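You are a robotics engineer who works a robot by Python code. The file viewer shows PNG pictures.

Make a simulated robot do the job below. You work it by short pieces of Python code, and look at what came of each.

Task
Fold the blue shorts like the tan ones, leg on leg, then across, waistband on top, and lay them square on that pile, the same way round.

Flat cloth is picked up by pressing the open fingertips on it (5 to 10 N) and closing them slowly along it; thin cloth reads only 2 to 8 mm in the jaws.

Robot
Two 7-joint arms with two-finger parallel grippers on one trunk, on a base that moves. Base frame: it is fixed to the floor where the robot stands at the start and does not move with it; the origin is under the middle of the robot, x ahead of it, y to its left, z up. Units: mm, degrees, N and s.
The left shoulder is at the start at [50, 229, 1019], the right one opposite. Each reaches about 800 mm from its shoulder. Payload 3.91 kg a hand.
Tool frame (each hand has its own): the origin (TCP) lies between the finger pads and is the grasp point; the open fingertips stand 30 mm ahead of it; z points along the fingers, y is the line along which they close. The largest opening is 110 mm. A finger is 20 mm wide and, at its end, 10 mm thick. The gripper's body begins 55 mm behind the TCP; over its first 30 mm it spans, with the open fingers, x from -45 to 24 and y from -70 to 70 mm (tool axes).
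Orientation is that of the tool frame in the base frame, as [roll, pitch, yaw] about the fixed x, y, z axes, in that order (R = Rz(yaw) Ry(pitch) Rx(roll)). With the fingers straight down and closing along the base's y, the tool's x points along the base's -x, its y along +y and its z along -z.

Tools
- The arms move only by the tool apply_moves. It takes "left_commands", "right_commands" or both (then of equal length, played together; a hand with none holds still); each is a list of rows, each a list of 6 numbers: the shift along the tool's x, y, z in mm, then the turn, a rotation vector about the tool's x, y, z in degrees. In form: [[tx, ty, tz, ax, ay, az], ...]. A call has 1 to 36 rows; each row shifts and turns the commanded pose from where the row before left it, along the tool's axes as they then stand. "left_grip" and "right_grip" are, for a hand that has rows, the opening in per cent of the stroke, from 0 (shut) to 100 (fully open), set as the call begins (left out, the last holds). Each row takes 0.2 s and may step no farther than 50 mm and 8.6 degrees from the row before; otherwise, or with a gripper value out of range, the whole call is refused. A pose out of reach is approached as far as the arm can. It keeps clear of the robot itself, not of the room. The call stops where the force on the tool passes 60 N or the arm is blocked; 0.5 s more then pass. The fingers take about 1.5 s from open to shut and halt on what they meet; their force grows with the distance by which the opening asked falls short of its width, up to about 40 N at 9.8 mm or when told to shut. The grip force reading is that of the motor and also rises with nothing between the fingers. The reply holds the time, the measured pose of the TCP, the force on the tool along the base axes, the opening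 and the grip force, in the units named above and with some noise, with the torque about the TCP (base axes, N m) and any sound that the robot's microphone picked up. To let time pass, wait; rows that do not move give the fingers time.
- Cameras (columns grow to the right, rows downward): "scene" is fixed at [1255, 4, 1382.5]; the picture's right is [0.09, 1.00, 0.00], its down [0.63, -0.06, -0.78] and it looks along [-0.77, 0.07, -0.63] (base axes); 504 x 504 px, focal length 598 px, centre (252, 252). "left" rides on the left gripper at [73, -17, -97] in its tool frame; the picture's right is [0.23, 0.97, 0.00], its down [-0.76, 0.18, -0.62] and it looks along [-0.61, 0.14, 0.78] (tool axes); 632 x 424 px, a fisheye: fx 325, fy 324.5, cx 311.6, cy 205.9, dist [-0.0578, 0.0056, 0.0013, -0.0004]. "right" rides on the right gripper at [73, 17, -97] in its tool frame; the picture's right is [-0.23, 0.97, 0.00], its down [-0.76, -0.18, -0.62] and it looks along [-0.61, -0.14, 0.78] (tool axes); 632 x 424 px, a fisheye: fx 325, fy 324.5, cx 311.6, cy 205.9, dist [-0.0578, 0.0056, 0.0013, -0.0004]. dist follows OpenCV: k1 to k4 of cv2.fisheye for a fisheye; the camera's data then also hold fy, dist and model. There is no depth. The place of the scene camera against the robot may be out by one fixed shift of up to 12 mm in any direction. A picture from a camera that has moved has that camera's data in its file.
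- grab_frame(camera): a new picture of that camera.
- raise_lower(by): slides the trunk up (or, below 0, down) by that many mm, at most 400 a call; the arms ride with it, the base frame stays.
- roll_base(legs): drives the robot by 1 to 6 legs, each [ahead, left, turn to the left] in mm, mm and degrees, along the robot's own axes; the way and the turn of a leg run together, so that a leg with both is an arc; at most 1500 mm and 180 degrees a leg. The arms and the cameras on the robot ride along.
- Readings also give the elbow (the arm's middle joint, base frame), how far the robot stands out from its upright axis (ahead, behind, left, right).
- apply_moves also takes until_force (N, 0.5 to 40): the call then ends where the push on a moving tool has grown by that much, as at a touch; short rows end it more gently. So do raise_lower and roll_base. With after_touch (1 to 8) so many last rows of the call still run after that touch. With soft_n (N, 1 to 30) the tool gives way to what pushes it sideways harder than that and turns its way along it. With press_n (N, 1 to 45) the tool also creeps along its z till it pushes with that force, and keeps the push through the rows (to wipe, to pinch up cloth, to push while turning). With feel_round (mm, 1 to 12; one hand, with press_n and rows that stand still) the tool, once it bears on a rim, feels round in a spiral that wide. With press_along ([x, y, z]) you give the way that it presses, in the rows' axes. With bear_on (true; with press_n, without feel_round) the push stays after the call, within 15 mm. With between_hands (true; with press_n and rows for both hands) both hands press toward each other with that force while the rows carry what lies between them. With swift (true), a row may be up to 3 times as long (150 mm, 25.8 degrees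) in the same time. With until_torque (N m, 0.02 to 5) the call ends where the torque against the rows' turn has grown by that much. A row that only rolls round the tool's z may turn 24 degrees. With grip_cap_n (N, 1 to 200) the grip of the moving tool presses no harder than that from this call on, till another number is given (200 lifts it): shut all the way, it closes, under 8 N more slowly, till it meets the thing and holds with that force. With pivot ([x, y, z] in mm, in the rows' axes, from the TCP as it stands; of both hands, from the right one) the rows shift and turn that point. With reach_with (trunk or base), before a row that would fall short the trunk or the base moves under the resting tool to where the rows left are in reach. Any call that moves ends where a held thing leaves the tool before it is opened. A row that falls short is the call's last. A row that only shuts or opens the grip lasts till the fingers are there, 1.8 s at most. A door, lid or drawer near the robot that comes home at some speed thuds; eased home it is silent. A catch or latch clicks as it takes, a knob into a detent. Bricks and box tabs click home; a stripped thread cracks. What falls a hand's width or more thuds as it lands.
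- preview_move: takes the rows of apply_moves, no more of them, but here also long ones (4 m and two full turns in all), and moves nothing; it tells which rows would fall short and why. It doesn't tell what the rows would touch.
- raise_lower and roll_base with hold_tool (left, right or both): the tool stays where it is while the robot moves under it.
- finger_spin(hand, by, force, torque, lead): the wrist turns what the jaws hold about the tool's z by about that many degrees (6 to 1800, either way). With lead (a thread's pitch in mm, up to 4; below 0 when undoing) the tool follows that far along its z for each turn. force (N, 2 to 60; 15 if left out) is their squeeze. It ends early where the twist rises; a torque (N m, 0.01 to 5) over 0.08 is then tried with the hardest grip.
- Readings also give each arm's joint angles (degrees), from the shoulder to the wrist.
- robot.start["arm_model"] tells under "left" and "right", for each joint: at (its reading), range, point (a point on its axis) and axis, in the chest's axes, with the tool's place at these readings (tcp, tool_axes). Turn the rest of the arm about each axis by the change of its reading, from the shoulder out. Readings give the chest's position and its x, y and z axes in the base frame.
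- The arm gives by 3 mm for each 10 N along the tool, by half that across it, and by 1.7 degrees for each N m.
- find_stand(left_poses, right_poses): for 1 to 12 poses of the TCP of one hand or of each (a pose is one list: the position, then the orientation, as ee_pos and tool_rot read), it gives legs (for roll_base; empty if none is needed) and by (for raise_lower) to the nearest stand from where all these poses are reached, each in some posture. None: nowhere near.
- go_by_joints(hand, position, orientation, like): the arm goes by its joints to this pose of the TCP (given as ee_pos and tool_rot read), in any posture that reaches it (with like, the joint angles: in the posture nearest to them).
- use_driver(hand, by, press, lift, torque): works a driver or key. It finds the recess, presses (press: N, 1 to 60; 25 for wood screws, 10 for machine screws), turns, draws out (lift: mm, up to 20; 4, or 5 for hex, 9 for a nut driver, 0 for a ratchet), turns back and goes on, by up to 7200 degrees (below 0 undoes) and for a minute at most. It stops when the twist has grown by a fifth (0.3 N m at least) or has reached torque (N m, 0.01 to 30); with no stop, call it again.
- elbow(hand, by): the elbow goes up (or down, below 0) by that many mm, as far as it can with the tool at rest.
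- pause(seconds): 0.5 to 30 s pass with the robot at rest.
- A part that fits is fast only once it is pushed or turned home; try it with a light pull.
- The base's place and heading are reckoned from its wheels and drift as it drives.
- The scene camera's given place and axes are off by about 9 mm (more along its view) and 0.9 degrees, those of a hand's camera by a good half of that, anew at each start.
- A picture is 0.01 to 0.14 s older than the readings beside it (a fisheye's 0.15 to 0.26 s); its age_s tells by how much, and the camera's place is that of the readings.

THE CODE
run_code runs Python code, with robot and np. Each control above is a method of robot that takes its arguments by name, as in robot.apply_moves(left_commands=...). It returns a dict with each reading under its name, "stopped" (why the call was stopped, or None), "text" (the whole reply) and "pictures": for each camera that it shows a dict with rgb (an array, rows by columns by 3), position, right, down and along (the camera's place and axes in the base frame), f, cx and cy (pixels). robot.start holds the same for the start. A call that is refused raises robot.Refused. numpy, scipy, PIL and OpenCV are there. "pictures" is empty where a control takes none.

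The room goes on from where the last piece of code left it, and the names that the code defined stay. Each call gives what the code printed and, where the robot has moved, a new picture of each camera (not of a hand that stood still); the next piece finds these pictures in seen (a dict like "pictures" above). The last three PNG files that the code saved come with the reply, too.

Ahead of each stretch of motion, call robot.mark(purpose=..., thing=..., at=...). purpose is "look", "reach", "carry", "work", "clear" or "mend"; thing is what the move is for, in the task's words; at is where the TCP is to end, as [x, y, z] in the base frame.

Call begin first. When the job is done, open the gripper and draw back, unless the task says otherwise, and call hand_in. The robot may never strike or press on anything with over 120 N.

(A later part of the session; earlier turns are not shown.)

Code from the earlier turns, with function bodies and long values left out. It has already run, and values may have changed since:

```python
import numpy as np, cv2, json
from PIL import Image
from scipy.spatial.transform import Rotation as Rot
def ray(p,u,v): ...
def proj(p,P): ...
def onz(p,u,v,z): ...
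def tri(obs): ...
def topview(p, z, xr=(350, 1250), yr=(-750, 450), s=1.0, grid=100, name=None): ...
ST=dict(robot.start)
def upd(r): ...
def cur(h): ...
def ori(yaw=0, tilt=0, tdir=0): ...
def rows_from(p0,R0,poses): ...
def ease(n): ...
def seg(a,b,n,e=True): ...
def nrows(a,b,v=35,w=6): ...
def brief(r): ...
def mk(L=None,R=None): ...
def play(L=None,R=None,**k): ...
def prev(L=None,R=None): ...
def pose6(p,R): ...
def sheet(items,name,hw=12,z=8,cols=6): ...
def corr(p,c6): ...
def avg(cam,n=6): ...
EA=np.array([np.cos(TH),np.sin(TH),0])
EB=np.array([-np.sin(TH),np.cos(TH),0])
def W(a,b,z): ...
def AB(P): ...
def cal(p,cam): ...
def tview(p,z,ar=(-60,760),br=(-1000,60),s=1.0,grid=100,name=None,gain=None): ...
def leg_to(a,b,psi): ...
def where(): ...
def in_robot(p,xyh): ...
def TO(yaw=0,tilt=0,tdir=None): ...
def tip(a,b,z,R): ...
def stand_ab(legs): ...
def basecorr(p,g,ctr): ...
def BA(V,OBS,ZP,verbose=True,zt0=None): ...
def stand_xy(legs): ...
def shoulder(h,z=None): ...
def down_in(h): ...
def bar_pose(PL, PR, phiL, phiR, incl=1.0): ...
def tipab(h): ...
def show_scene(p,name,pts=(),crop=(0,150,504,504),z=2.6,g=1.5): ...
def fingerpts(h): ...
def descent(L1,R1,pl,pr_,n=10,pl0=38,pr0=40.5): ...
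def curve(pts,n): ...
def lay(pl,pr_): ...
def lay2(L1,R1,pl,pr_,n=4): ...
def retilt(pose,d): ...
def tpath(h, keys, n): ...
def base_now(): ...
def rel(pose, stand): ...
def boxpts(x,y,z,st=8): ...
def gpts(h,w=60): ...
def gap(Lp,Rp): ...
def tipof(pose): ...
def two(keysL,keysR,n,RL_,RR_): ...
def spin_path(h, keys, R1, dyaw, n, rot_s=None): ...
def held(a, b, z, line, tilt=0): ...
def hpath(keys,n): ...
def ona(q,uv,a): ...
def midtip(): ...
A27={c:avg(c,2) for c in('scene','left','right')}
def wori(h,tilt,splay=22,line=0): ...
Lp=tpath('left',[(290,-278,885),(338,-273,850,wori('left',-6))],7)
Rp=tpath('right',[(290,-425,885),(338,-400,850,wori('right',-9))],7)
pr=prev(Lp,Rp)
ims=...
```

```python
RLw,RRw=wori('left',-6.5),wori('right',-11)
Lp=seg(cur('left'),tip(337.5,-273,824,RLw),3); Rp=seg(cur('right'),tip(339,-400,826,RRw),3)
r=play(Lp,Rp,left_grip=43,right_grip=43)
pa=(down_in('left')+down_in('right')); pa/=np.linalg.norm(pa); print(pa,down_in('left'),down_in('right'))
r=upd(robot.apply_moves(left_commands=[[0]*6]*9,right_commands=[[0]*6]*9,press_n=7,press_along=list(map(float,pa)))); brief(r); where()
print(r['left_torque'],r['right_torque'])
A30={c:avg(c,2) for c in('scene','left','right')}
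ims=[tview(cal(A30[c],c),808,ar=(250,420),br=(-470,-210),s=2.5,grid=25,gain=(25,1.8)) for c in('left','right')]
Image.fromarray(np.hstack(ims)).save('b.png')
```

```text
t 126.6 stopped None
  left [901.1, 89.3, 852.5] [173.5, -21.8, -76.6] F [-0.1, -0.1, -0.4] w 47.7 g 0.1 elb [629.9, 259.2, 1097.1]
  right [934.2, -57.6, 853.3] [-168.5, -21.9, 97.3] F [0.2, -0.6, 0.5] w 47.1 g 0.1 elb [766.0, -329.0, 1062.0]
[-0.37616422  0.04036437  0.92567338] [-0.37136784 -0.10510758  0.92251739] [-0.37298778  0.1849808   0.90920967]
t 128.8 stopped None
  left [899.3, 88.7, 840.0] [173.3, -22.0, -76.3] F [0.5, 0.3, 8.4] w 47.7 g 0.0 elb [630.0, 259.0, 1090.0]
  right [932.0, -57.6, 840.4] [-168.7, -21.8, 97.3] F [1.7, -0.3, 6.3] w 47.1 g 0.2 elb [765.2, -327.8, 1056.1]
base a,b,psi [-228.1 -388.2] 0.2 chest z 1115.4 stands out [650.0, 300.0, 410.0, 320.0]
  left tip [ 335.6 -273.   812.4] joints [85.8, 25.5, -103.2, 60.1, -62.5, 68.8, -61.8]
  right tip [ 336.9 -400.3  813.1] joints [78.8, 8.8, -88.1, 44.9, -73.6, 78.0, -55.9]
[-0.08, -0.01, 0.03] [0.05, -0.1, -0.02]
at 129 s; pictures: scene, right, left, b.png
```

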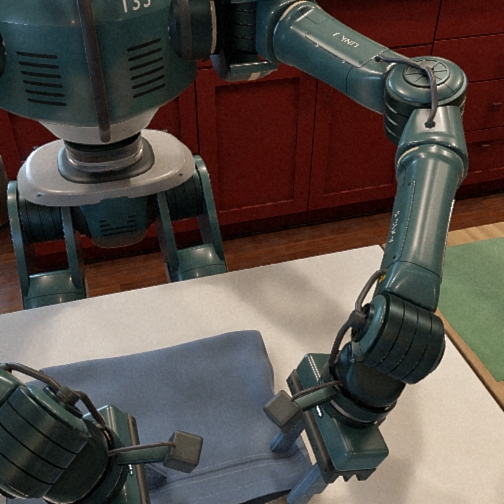

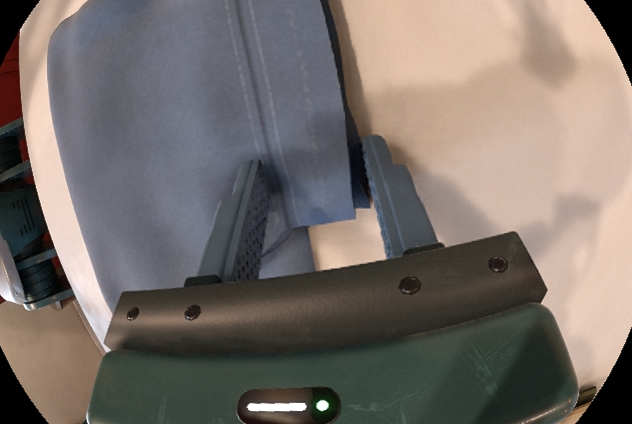

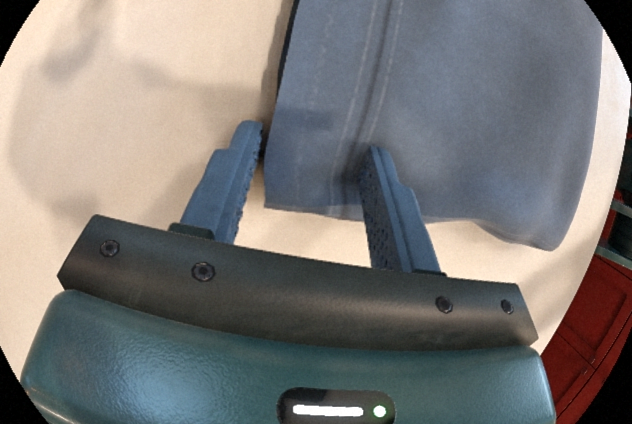

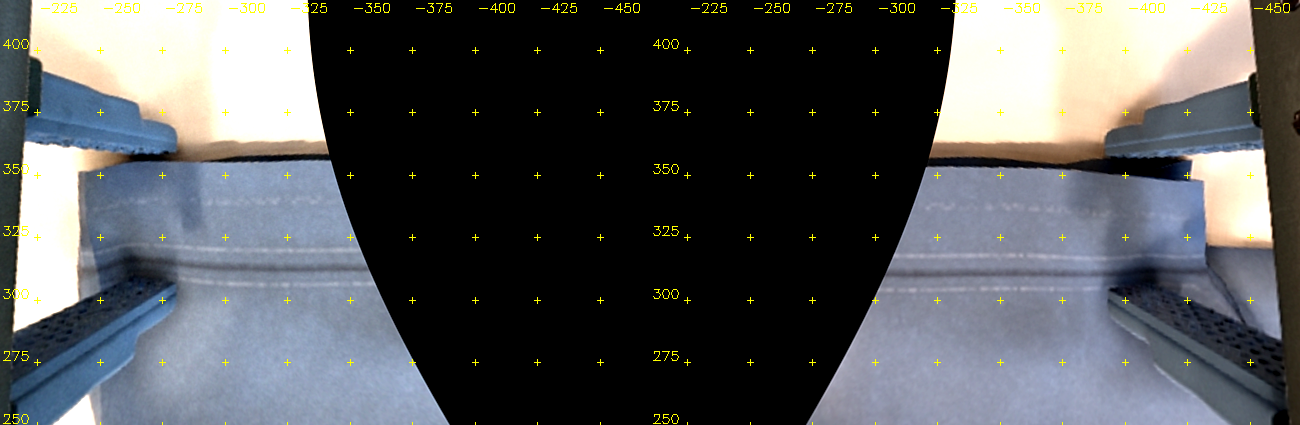

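```python
print(pa)
print(cur('left'),cur('right'))
print(tipab('left'),tipab('right'))
print(ST.keys())
```

```text
[-0.37616422  0.04036437  0.92567338]
(array([899.3,  88.7, 840. ]), Rotation.from_matrix(array([[ 0.21959251, -0.97526523, -0.02523613],
                            [-0.90080466, -0.19275853, -0.38909525],
                            [ 0.37460659,  0.10817522, -0.92085179]]))) (array([932. , -57.6, 840.4]), Rotation.from_matrix(array([[-0.11797769,  0.96341998, -0.24063085],
                            [ 0.92095993,  0.19677969,  0.33631913],
                            [ 0.37136784, -0.18193322, -0.91048681]])))
[ 335.5513884  -273.01535424  812.37444627] [ 336.87825475 -400.27998531  813.08539564]
dict_keys(['stopped', 'text', 'time_s', 'left_ee_pos', 'left_tool_rot', 'left_contact_force', 'left_torque', 'left_gripper_width', 'left_gripper_force', 'left_joint angles', 'left_elbow', 'right_ee_pos', 'right_tool_rot', 'right_contact_force', 'right_torque', 'right_gripper_width', 'right_gripper_force', 'right_joint angles', 'right_elbow', 'trunk travel left (down, up)', 'robot x, y, heading', 'stands out', 'chest position', 'chest axes', 'pictures', 'arm_model', "left joints allow a turn about the tool's z of", "right joints allow a turn about the tool's z of", 'stops so far', 'stopped in leg 1', 'left_mean force', 'right_mean force', 'left_still pressing with'])
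at 129 s; pictures: none, as the robot has not moved
```

```python
pl=avg('left',4); pr_=avg('right',4); ps=avg('scene',4)
Image.fromarray(cv2.resize(pl['rgb'],None,fx=1.7,fy=1.7,interpolation=cv2.INTER_CUBIC)).save('l.png')
Image.fromarray(cv2.resize(pr_['rgb'],None,fx=1.7,fy=1.7,interpolation=cv2.INTER_CUBIC)).save('r.png')
show_scene(ps,'s.png')
print([AB(p).round(1) for p in fingerpts('left')])
print([AB(p).round(1) for p in fingerpts('right')])
where()
```

```text
[array([ 358.9, -263.8,  806. ]), array([ 368.8, -263.8,  805. ]), array([ 311.5, -263.7,  811.2]), array([ 301.5, -263.7,  812.3]), array([ 359.6, -282.3,  813.5]), array([ 369.6, -282.3,  812.5]), array([ 312.2, -282.2,  818.7]), array([ 302.3, -282.2,  819.8])]
[array([ 313.1, -409.6,  813.7]), array([ 303.2, -409.7,  815.5]), array([ 359.4, -409.4,  805.1]), array([ 369.2, -409.4,  803.3]), array([ 314.4, -391.1,  821.1]), array([ 304.5, -391.2,  822.9]), array([ 360.7, -390.9,  812.5]), array([ 370.5, -390.9,  810.7])]
base a,b,psi [-228.1 -388.2] 0.2 chest z 1115.4 stands out [650.0, 300.0, 410.0, 320.0]
  left tip [ 335.6 -273.   812.4] joints [85.8, 25.5, -103.2, 60.1, -62.5, 68.8, -61.8]
  right tip [ 336.9 -400.3  813.1] joints [78.8, 8.8, -88.1, 44.9, -73.6, 78.0, -55.9]
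at 129 s; pictures: l.png, r.png, s.png
```

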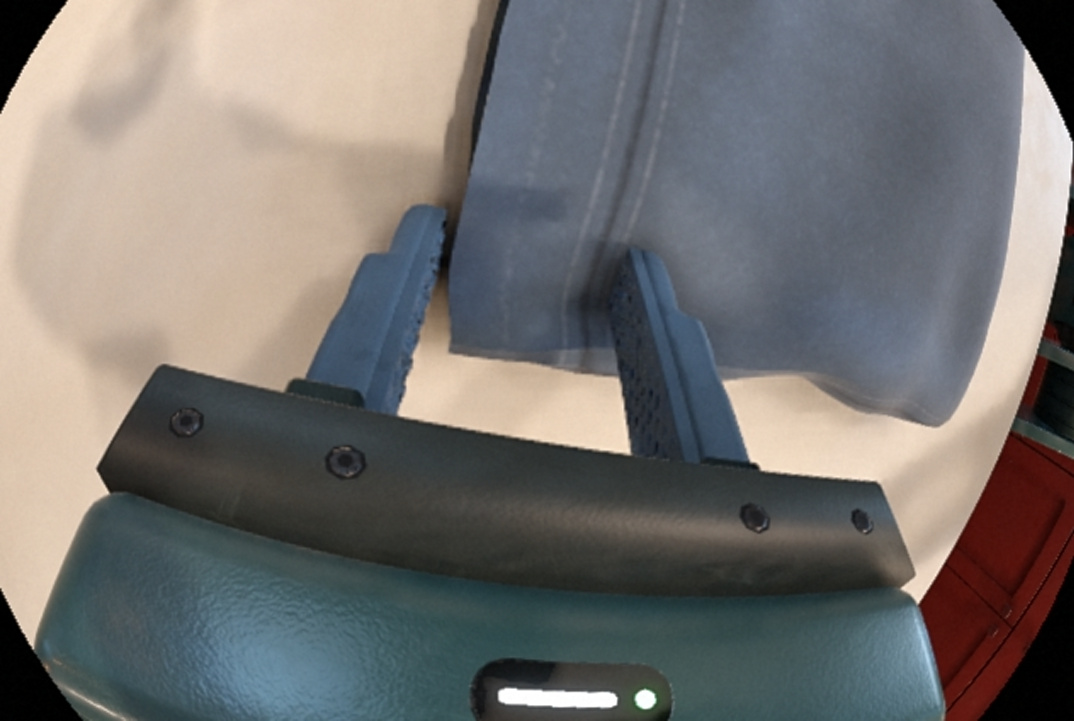

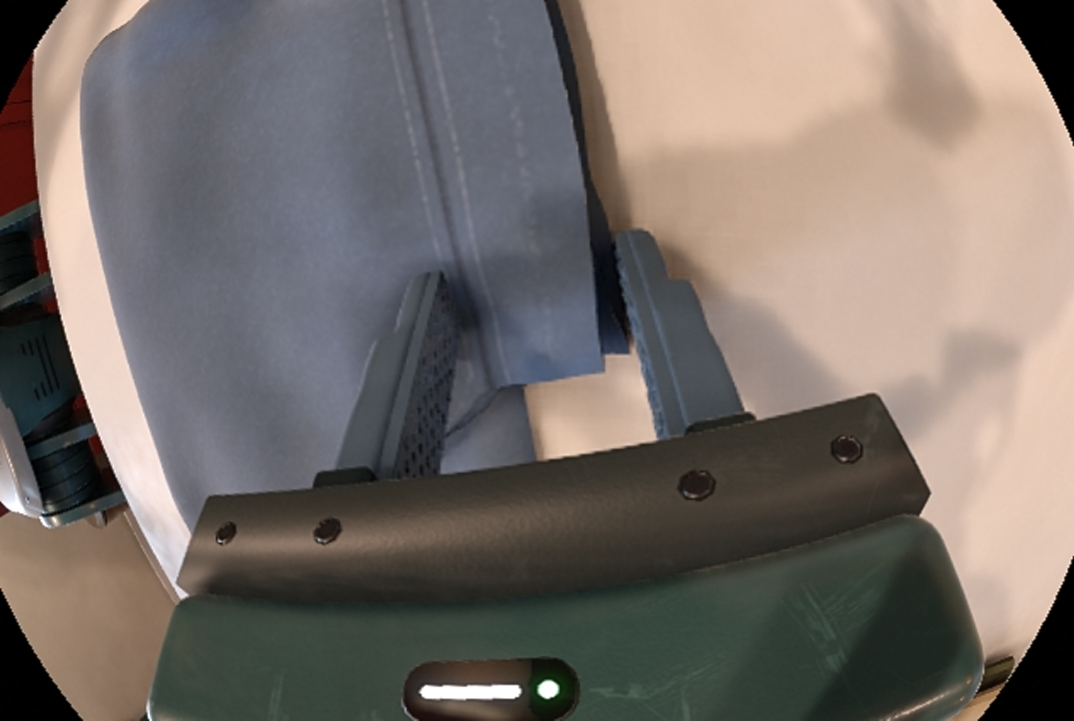

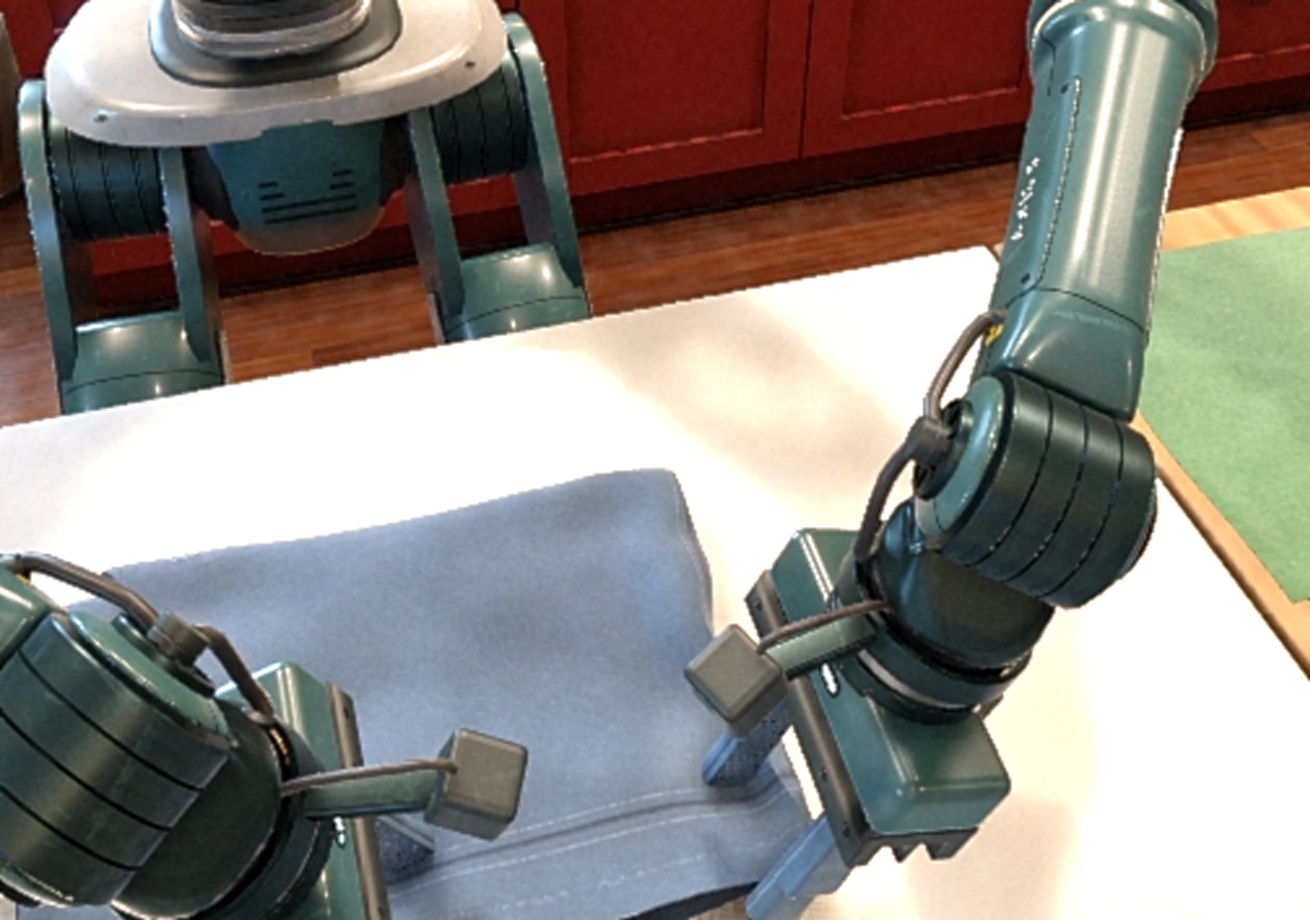

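```python
print(cur('left')[1].apply([0,1,0])@EA, cur('right')[1].apply([0,1,0])@EA)
robot.mark(purpose='mend',thing='blue shorts, waistband',at=W(318,-336,840).tolist())
n=11
sh=[19/n]*n
Lr=[[0,s,0,0,0,0] for s in sh]+[[0]*6]
Rr=[[0,-s,0,0,0,0] for s in sh]+[[0]*6]
r=upd(robot.apply_moves(left_commands=Lr,right_commands=Rr,left_grip=0,right_grip=0,press_n=7,press_along=list(map(float,pa)),grip_cap_n=7.5)); brief(r)
print(tipab('left'),tipab('right'))
print(r['text'])
```

```text
-0.9941296718560326 0.9833019762650993
t 132.0 stopped None
  left [881.3, 84.3, 841.7] [173.5, -22.3, -76.5] F [1.2, -1.3, 6.4] w 15.5 g 4.7 elb [620.0, 274.0, 1093.9]
  right [913.7, -60.6, 840.0] [-168.6, -22.1, 97.1] F [2.0, 1.3, 6.3] w 14.3 g 5.5 elb [766.1, -350.9, 1054.0]
[ 317.10841293 -273.93734124  814.1221299 ] [ 318.34365468 -399.47589635  812.75252072]
time_s: 132.0
left_ee_pos: [881.3, 84.3, 841.7]
left_tool_rot: [173.5, -22.3, -76.5]
left_contact_force: [1.2, -1.3, 6.4]
left_torque: [-0.13, 0.05, 0.02]
left_gripper_width: 15.5
left_gripper_force: 4.7
left_joint angles: [86.6, 28.9, -103.6, 67.5, -63.8, 66.7, -58.4]
left_elbow: [620.0, 274.0, 1093.9]
right_ee_pos: [913.7, -60.6, 840.0]
right_tool_rot: [-168.6, -22.1, 97.1]
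right_contact_force: [2.0, 1.3, 6.3]
right_torque: [0.01, 0.01, -0.02]
right_gripper_width: 14.3
right_gripper_force: 5.5
right_joint angles: [78.4, 13.0, -88.5, 54.2, -74.3, 75.8, -50.9]
right_elbow: [766.1, -350.9, 1054.0]
left joints allow a turn about the tool's z of: [110.0, -250.0]
right joints allow a turn about the tool's z of: [230.0, -120.0]
trunk travel left (down, up): [-335.0, 168.0]
robot x, y, heading: [368.3, -146.4, 11.5]
stands out: [640.0, 300.0, 430.0, 340.0]
chest position: [366.6, -146.5, 1115.4]
chest axes: [[0.9803, 0.1973, 0.001], [-0.1973, 0.9803, 0.0001], [-0.0009, -0.0002, 1.0]]
stops so far: 1
at 132 s; pictures: scene, right, left
```

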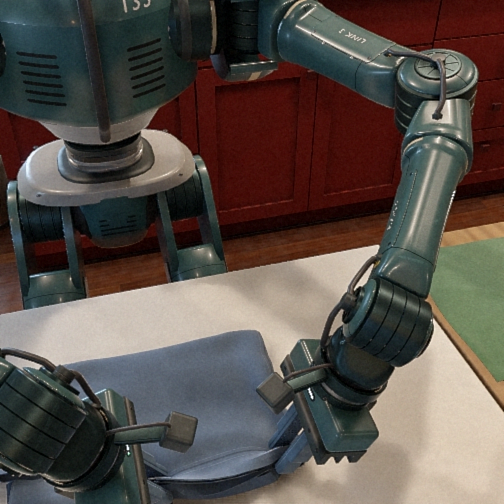

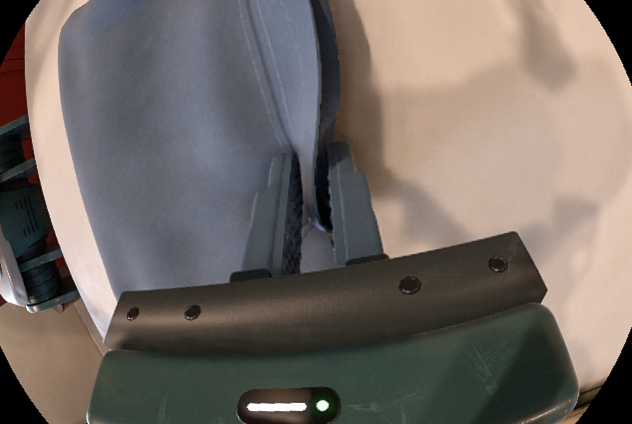

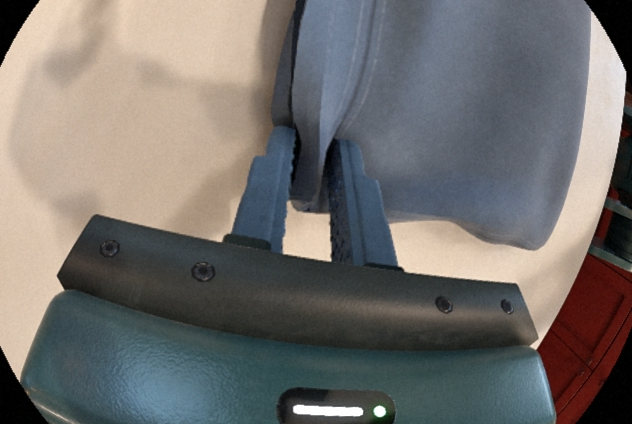

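```python
def zoom(p,name,crop,z=4,g=1.3):
    x0,y0,x1,y1=crop
    Image.fromarray(cv2.resize(np.clip(p['rgb'][y0:y1,x0:x1].astype(float)*g,0,255).astype(np.uint8),None,fx=z,fy=z,interpolation=cv2.INTER_CUBIC)).save(name)
pl=avg('left',4); pr_=avg('right',4); ps=avg('scene',4)
zoom(pl,'l.png',(190,0,430,270)); zoom(pr_,'r.png',(200,0,440,290)); zoom(ps,'s.png',(60,380,360,504),4,1.7)
r=robot.grab_frame(camera='left'); print(r['text'])
```

```text
taken
at 132 s; pictures: l.png, r.png, s.png
```

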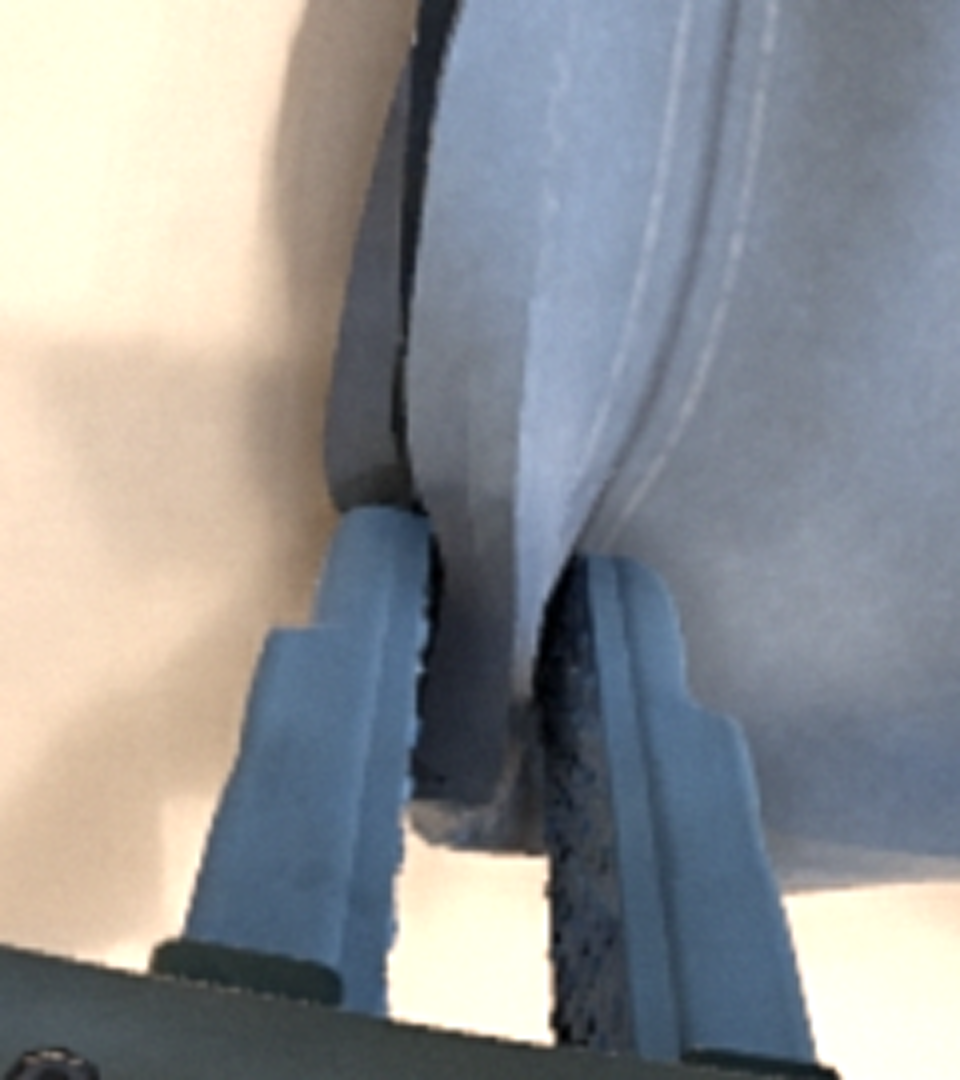

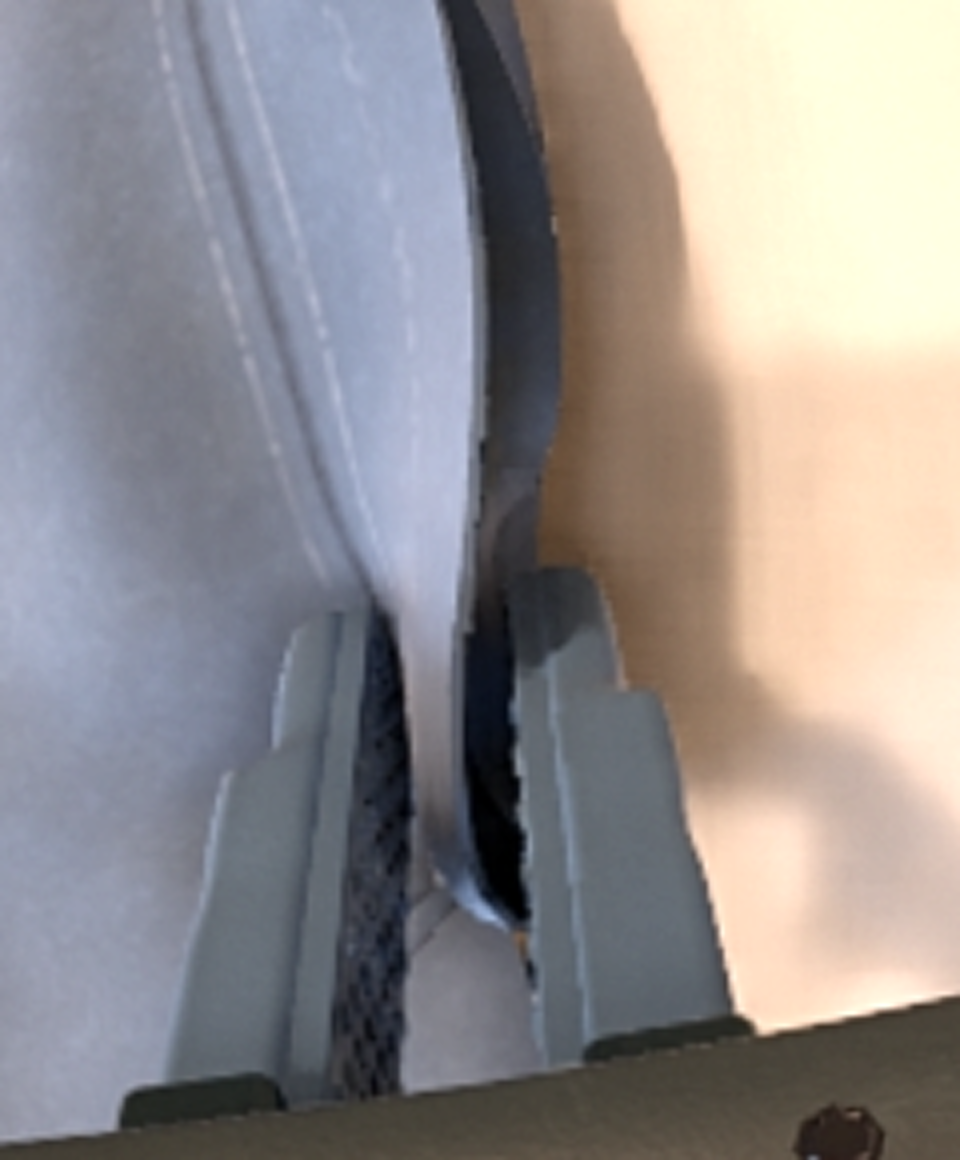

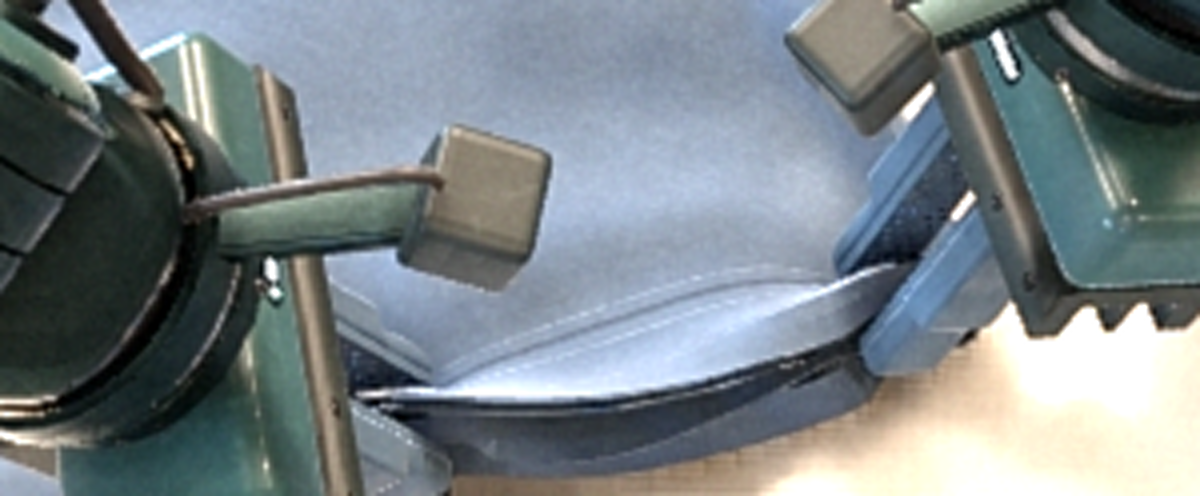

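```python
Lr=[[0,1.0,0,0,0,0]]*2+[[0]*6]*3
Rr=[[0,-1.0,0,0,0,0]]*2+[[0]*6]*3
r=upd(robot.apply_moves(left_commands=Lr,right_commands=Rr,left_grip=0,right_grip=0,grip_cap_n=35)); brief(r)
print(tipab('left'),tipab('right'))
pl=avg('left',3); pr_=avg('right',3); ps=avg('scene',3)
zoom(pl,'l.png',(190,0,430,270),3); zoom(pr_,'r.png',(200,0,440,290),3); zoom(ps,'s.png',(60,380,360,504),4,1.7)
```

```text
t 133.4 stopped None
  left [879.4, 83.0, 843.0] [173.6, -22.1, -76.4] F [2.2, -1.4, 8.7] w 4.7 g 35.8 elb [618.9, 275.1, 1094.9]
  right [911.0, -60.3, 842.1] [-168.4, -22.2, 97.2] F [-0.2, 2.3, 7.9] w 6.8 g 35.3 elb [766.0, -351.9, 1055.0]
[ 315.05868244 -274.74885745  815.37736711] [ 315.63525031 -398.61469619  814.89120272]
at 133 s; pictures: scene, right, left, l.png, r.png, s.png
```

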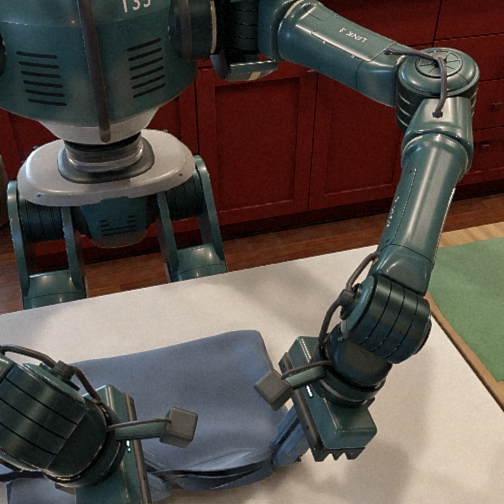

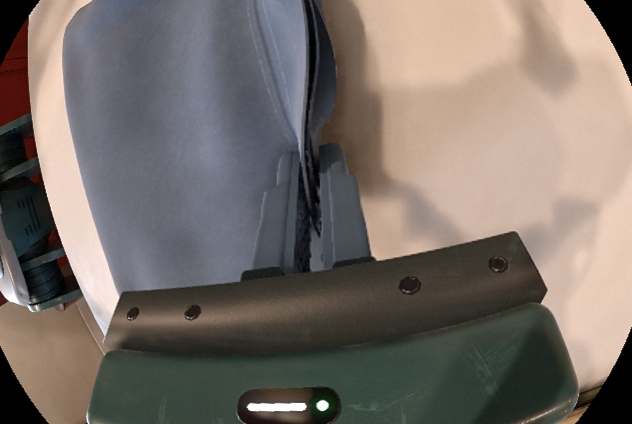

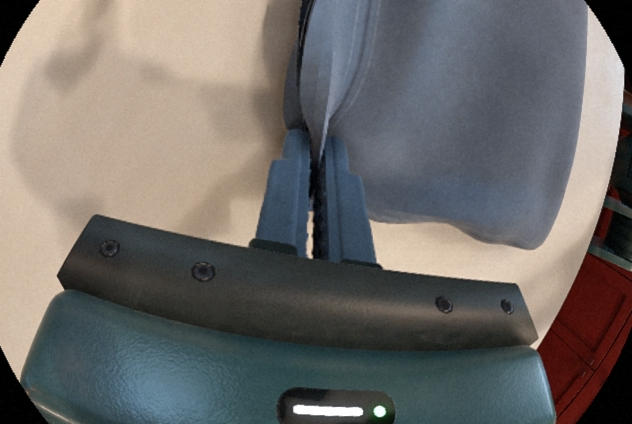

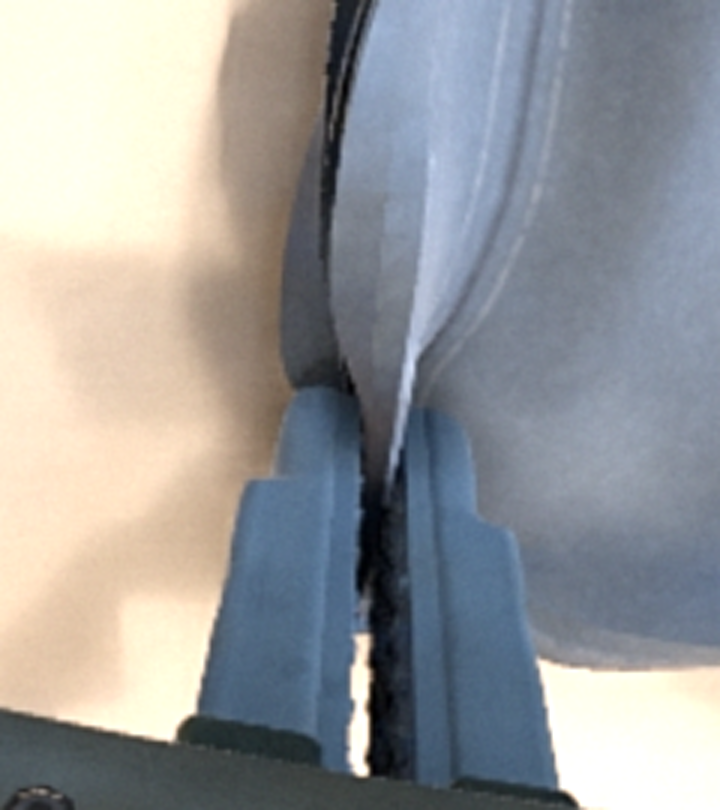

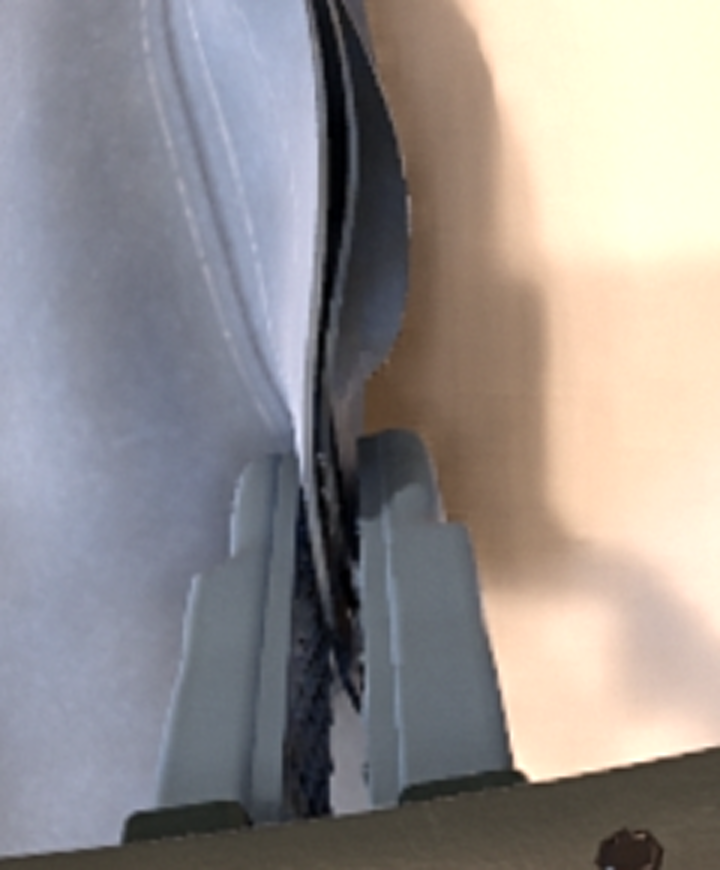

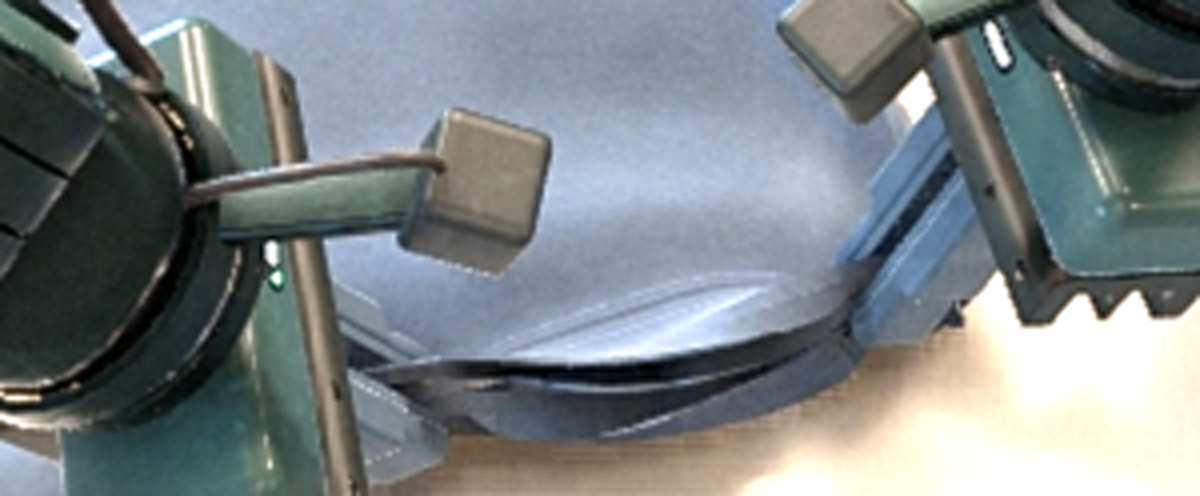

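```python
robot.mark(purpose='carry',thing='blue shorts',at=W(296,-336,900).tolist())
RL0=wori('left',0); RR0=wori('right',0)
Lp=tpath('left',[(312,-274,835),(296,-274,872,RL0)],7)
Rp=tpath('right',[(312,-399,835),(296,-399,872,RR0)],7)
pr=prev(Lp,Rp); print(min(gap(Lp,Rp)))
if 'every row' in pr['text']:
    r=play(Lp,Rp)
    print(tipab('left'),tipab('right'))
    pl=avg('left',3); pr_=avg('right',3); ps=avg('scene',4)
    zoom(pl,'l.png',(120,0,500,330),2.6); zoom(pr_,'r.png',(130,0,510,330),2.6); zoom(ps,'s.png',(0,330,360,504),3.6,1.7)
```

```text
every row is in reach
35
t 135.2 stopped None
  left [857.5, 80.3, 894.7] [179.3, -21.8, -78.7] F [0.4, -2.0, -0.9] w 4.3 g 35.9 elb [594.0, 303.9, 1127.2]
  right [887.1, -66.2, 894.0] [-179.8, -21.5, 101.3] F [-0.1, 2.1, 0.4] w 6.5 g 33.5 elb [768.0, -403.9, 1087.0]
[ 295.57889701 -272.90394452  866.84750399] [ 296.16077125 -400.22882444  866.08764301]
at 135 s; pictures: scene, right, left, l.png, r.png, s.png
```

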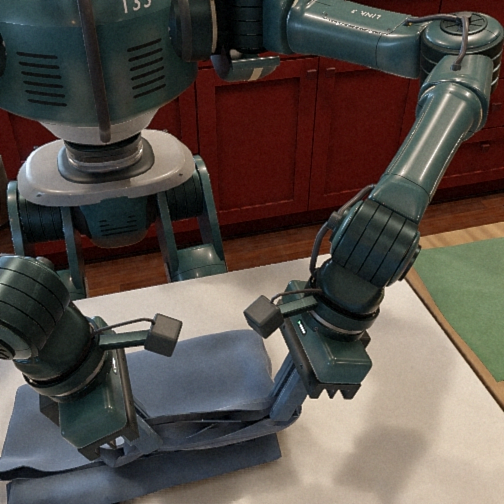

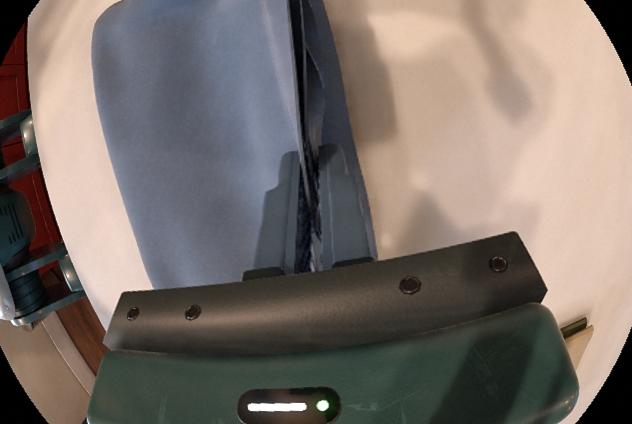

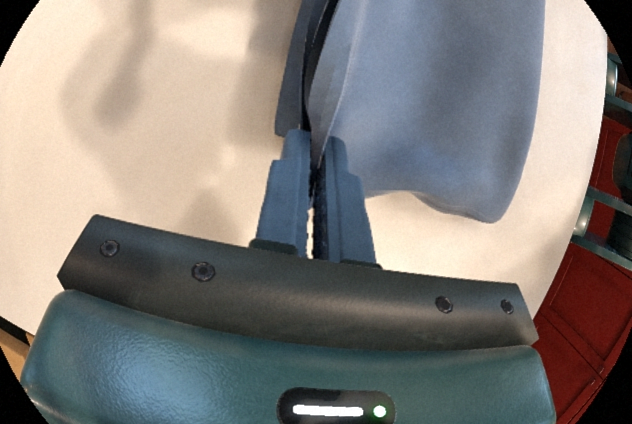

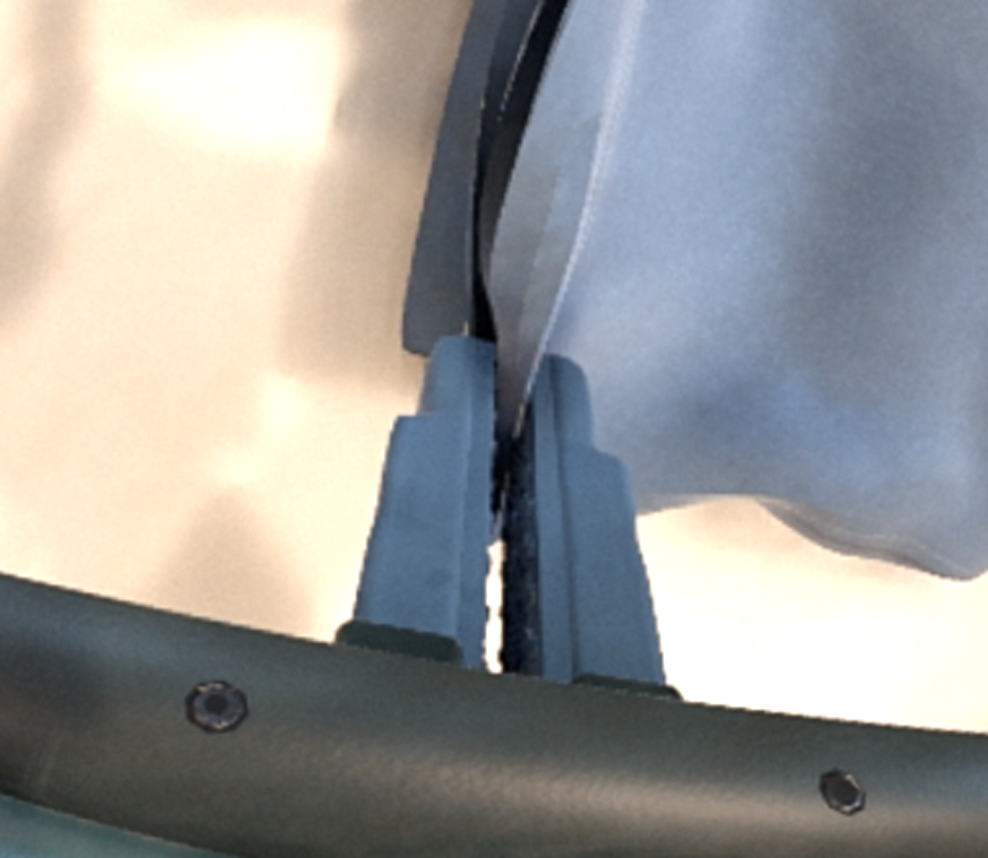

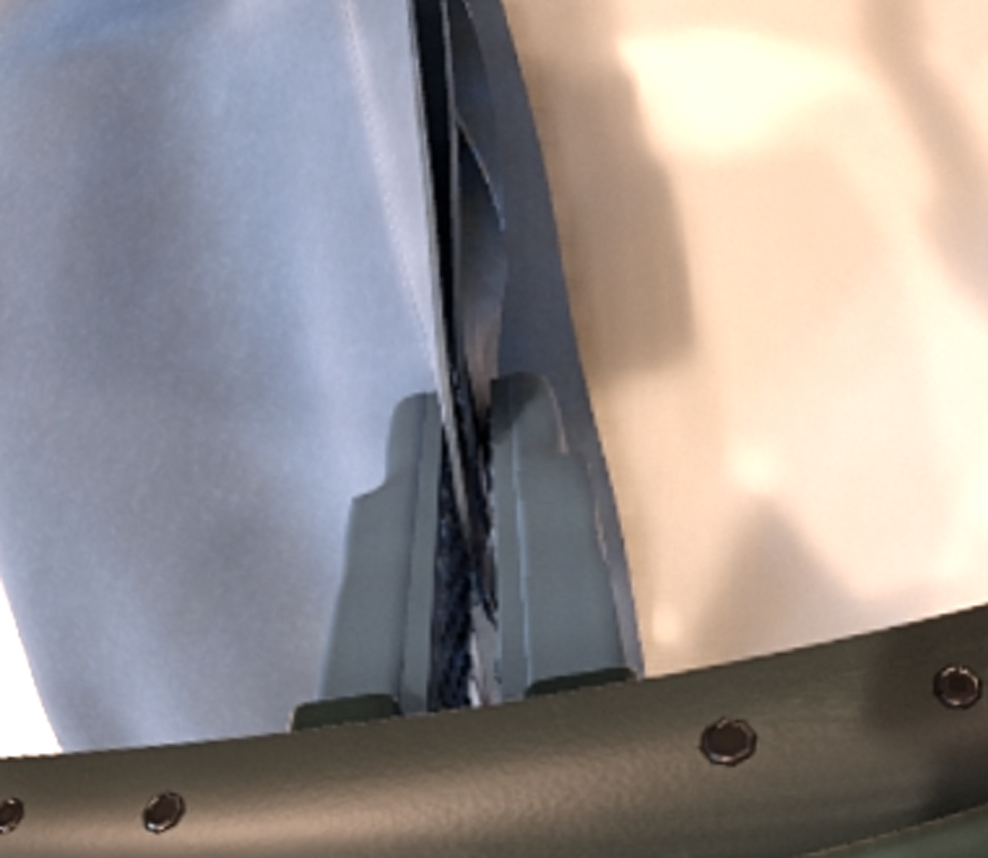

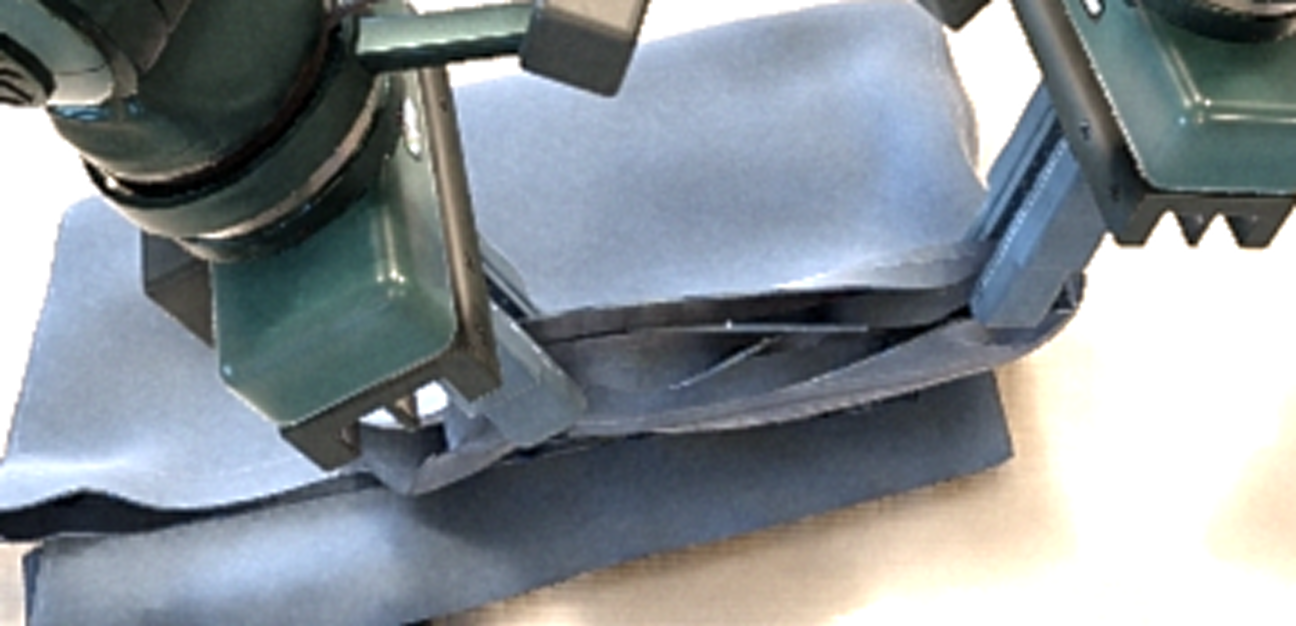

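```python
ps=avg('scene',12)
zoom(ps,'s.png',(80,390,320,490),6,2.0)
pr_=avg('right',8); zoom(pr_,'r.png',(260,0,380,280),4.5,2.0)
pl=avg('left',8); zoom(pl,'l.png',(250,0,370,240),5,2.0)
```

```text
at 135 s; pictures: s.png, r.png, l.png
```

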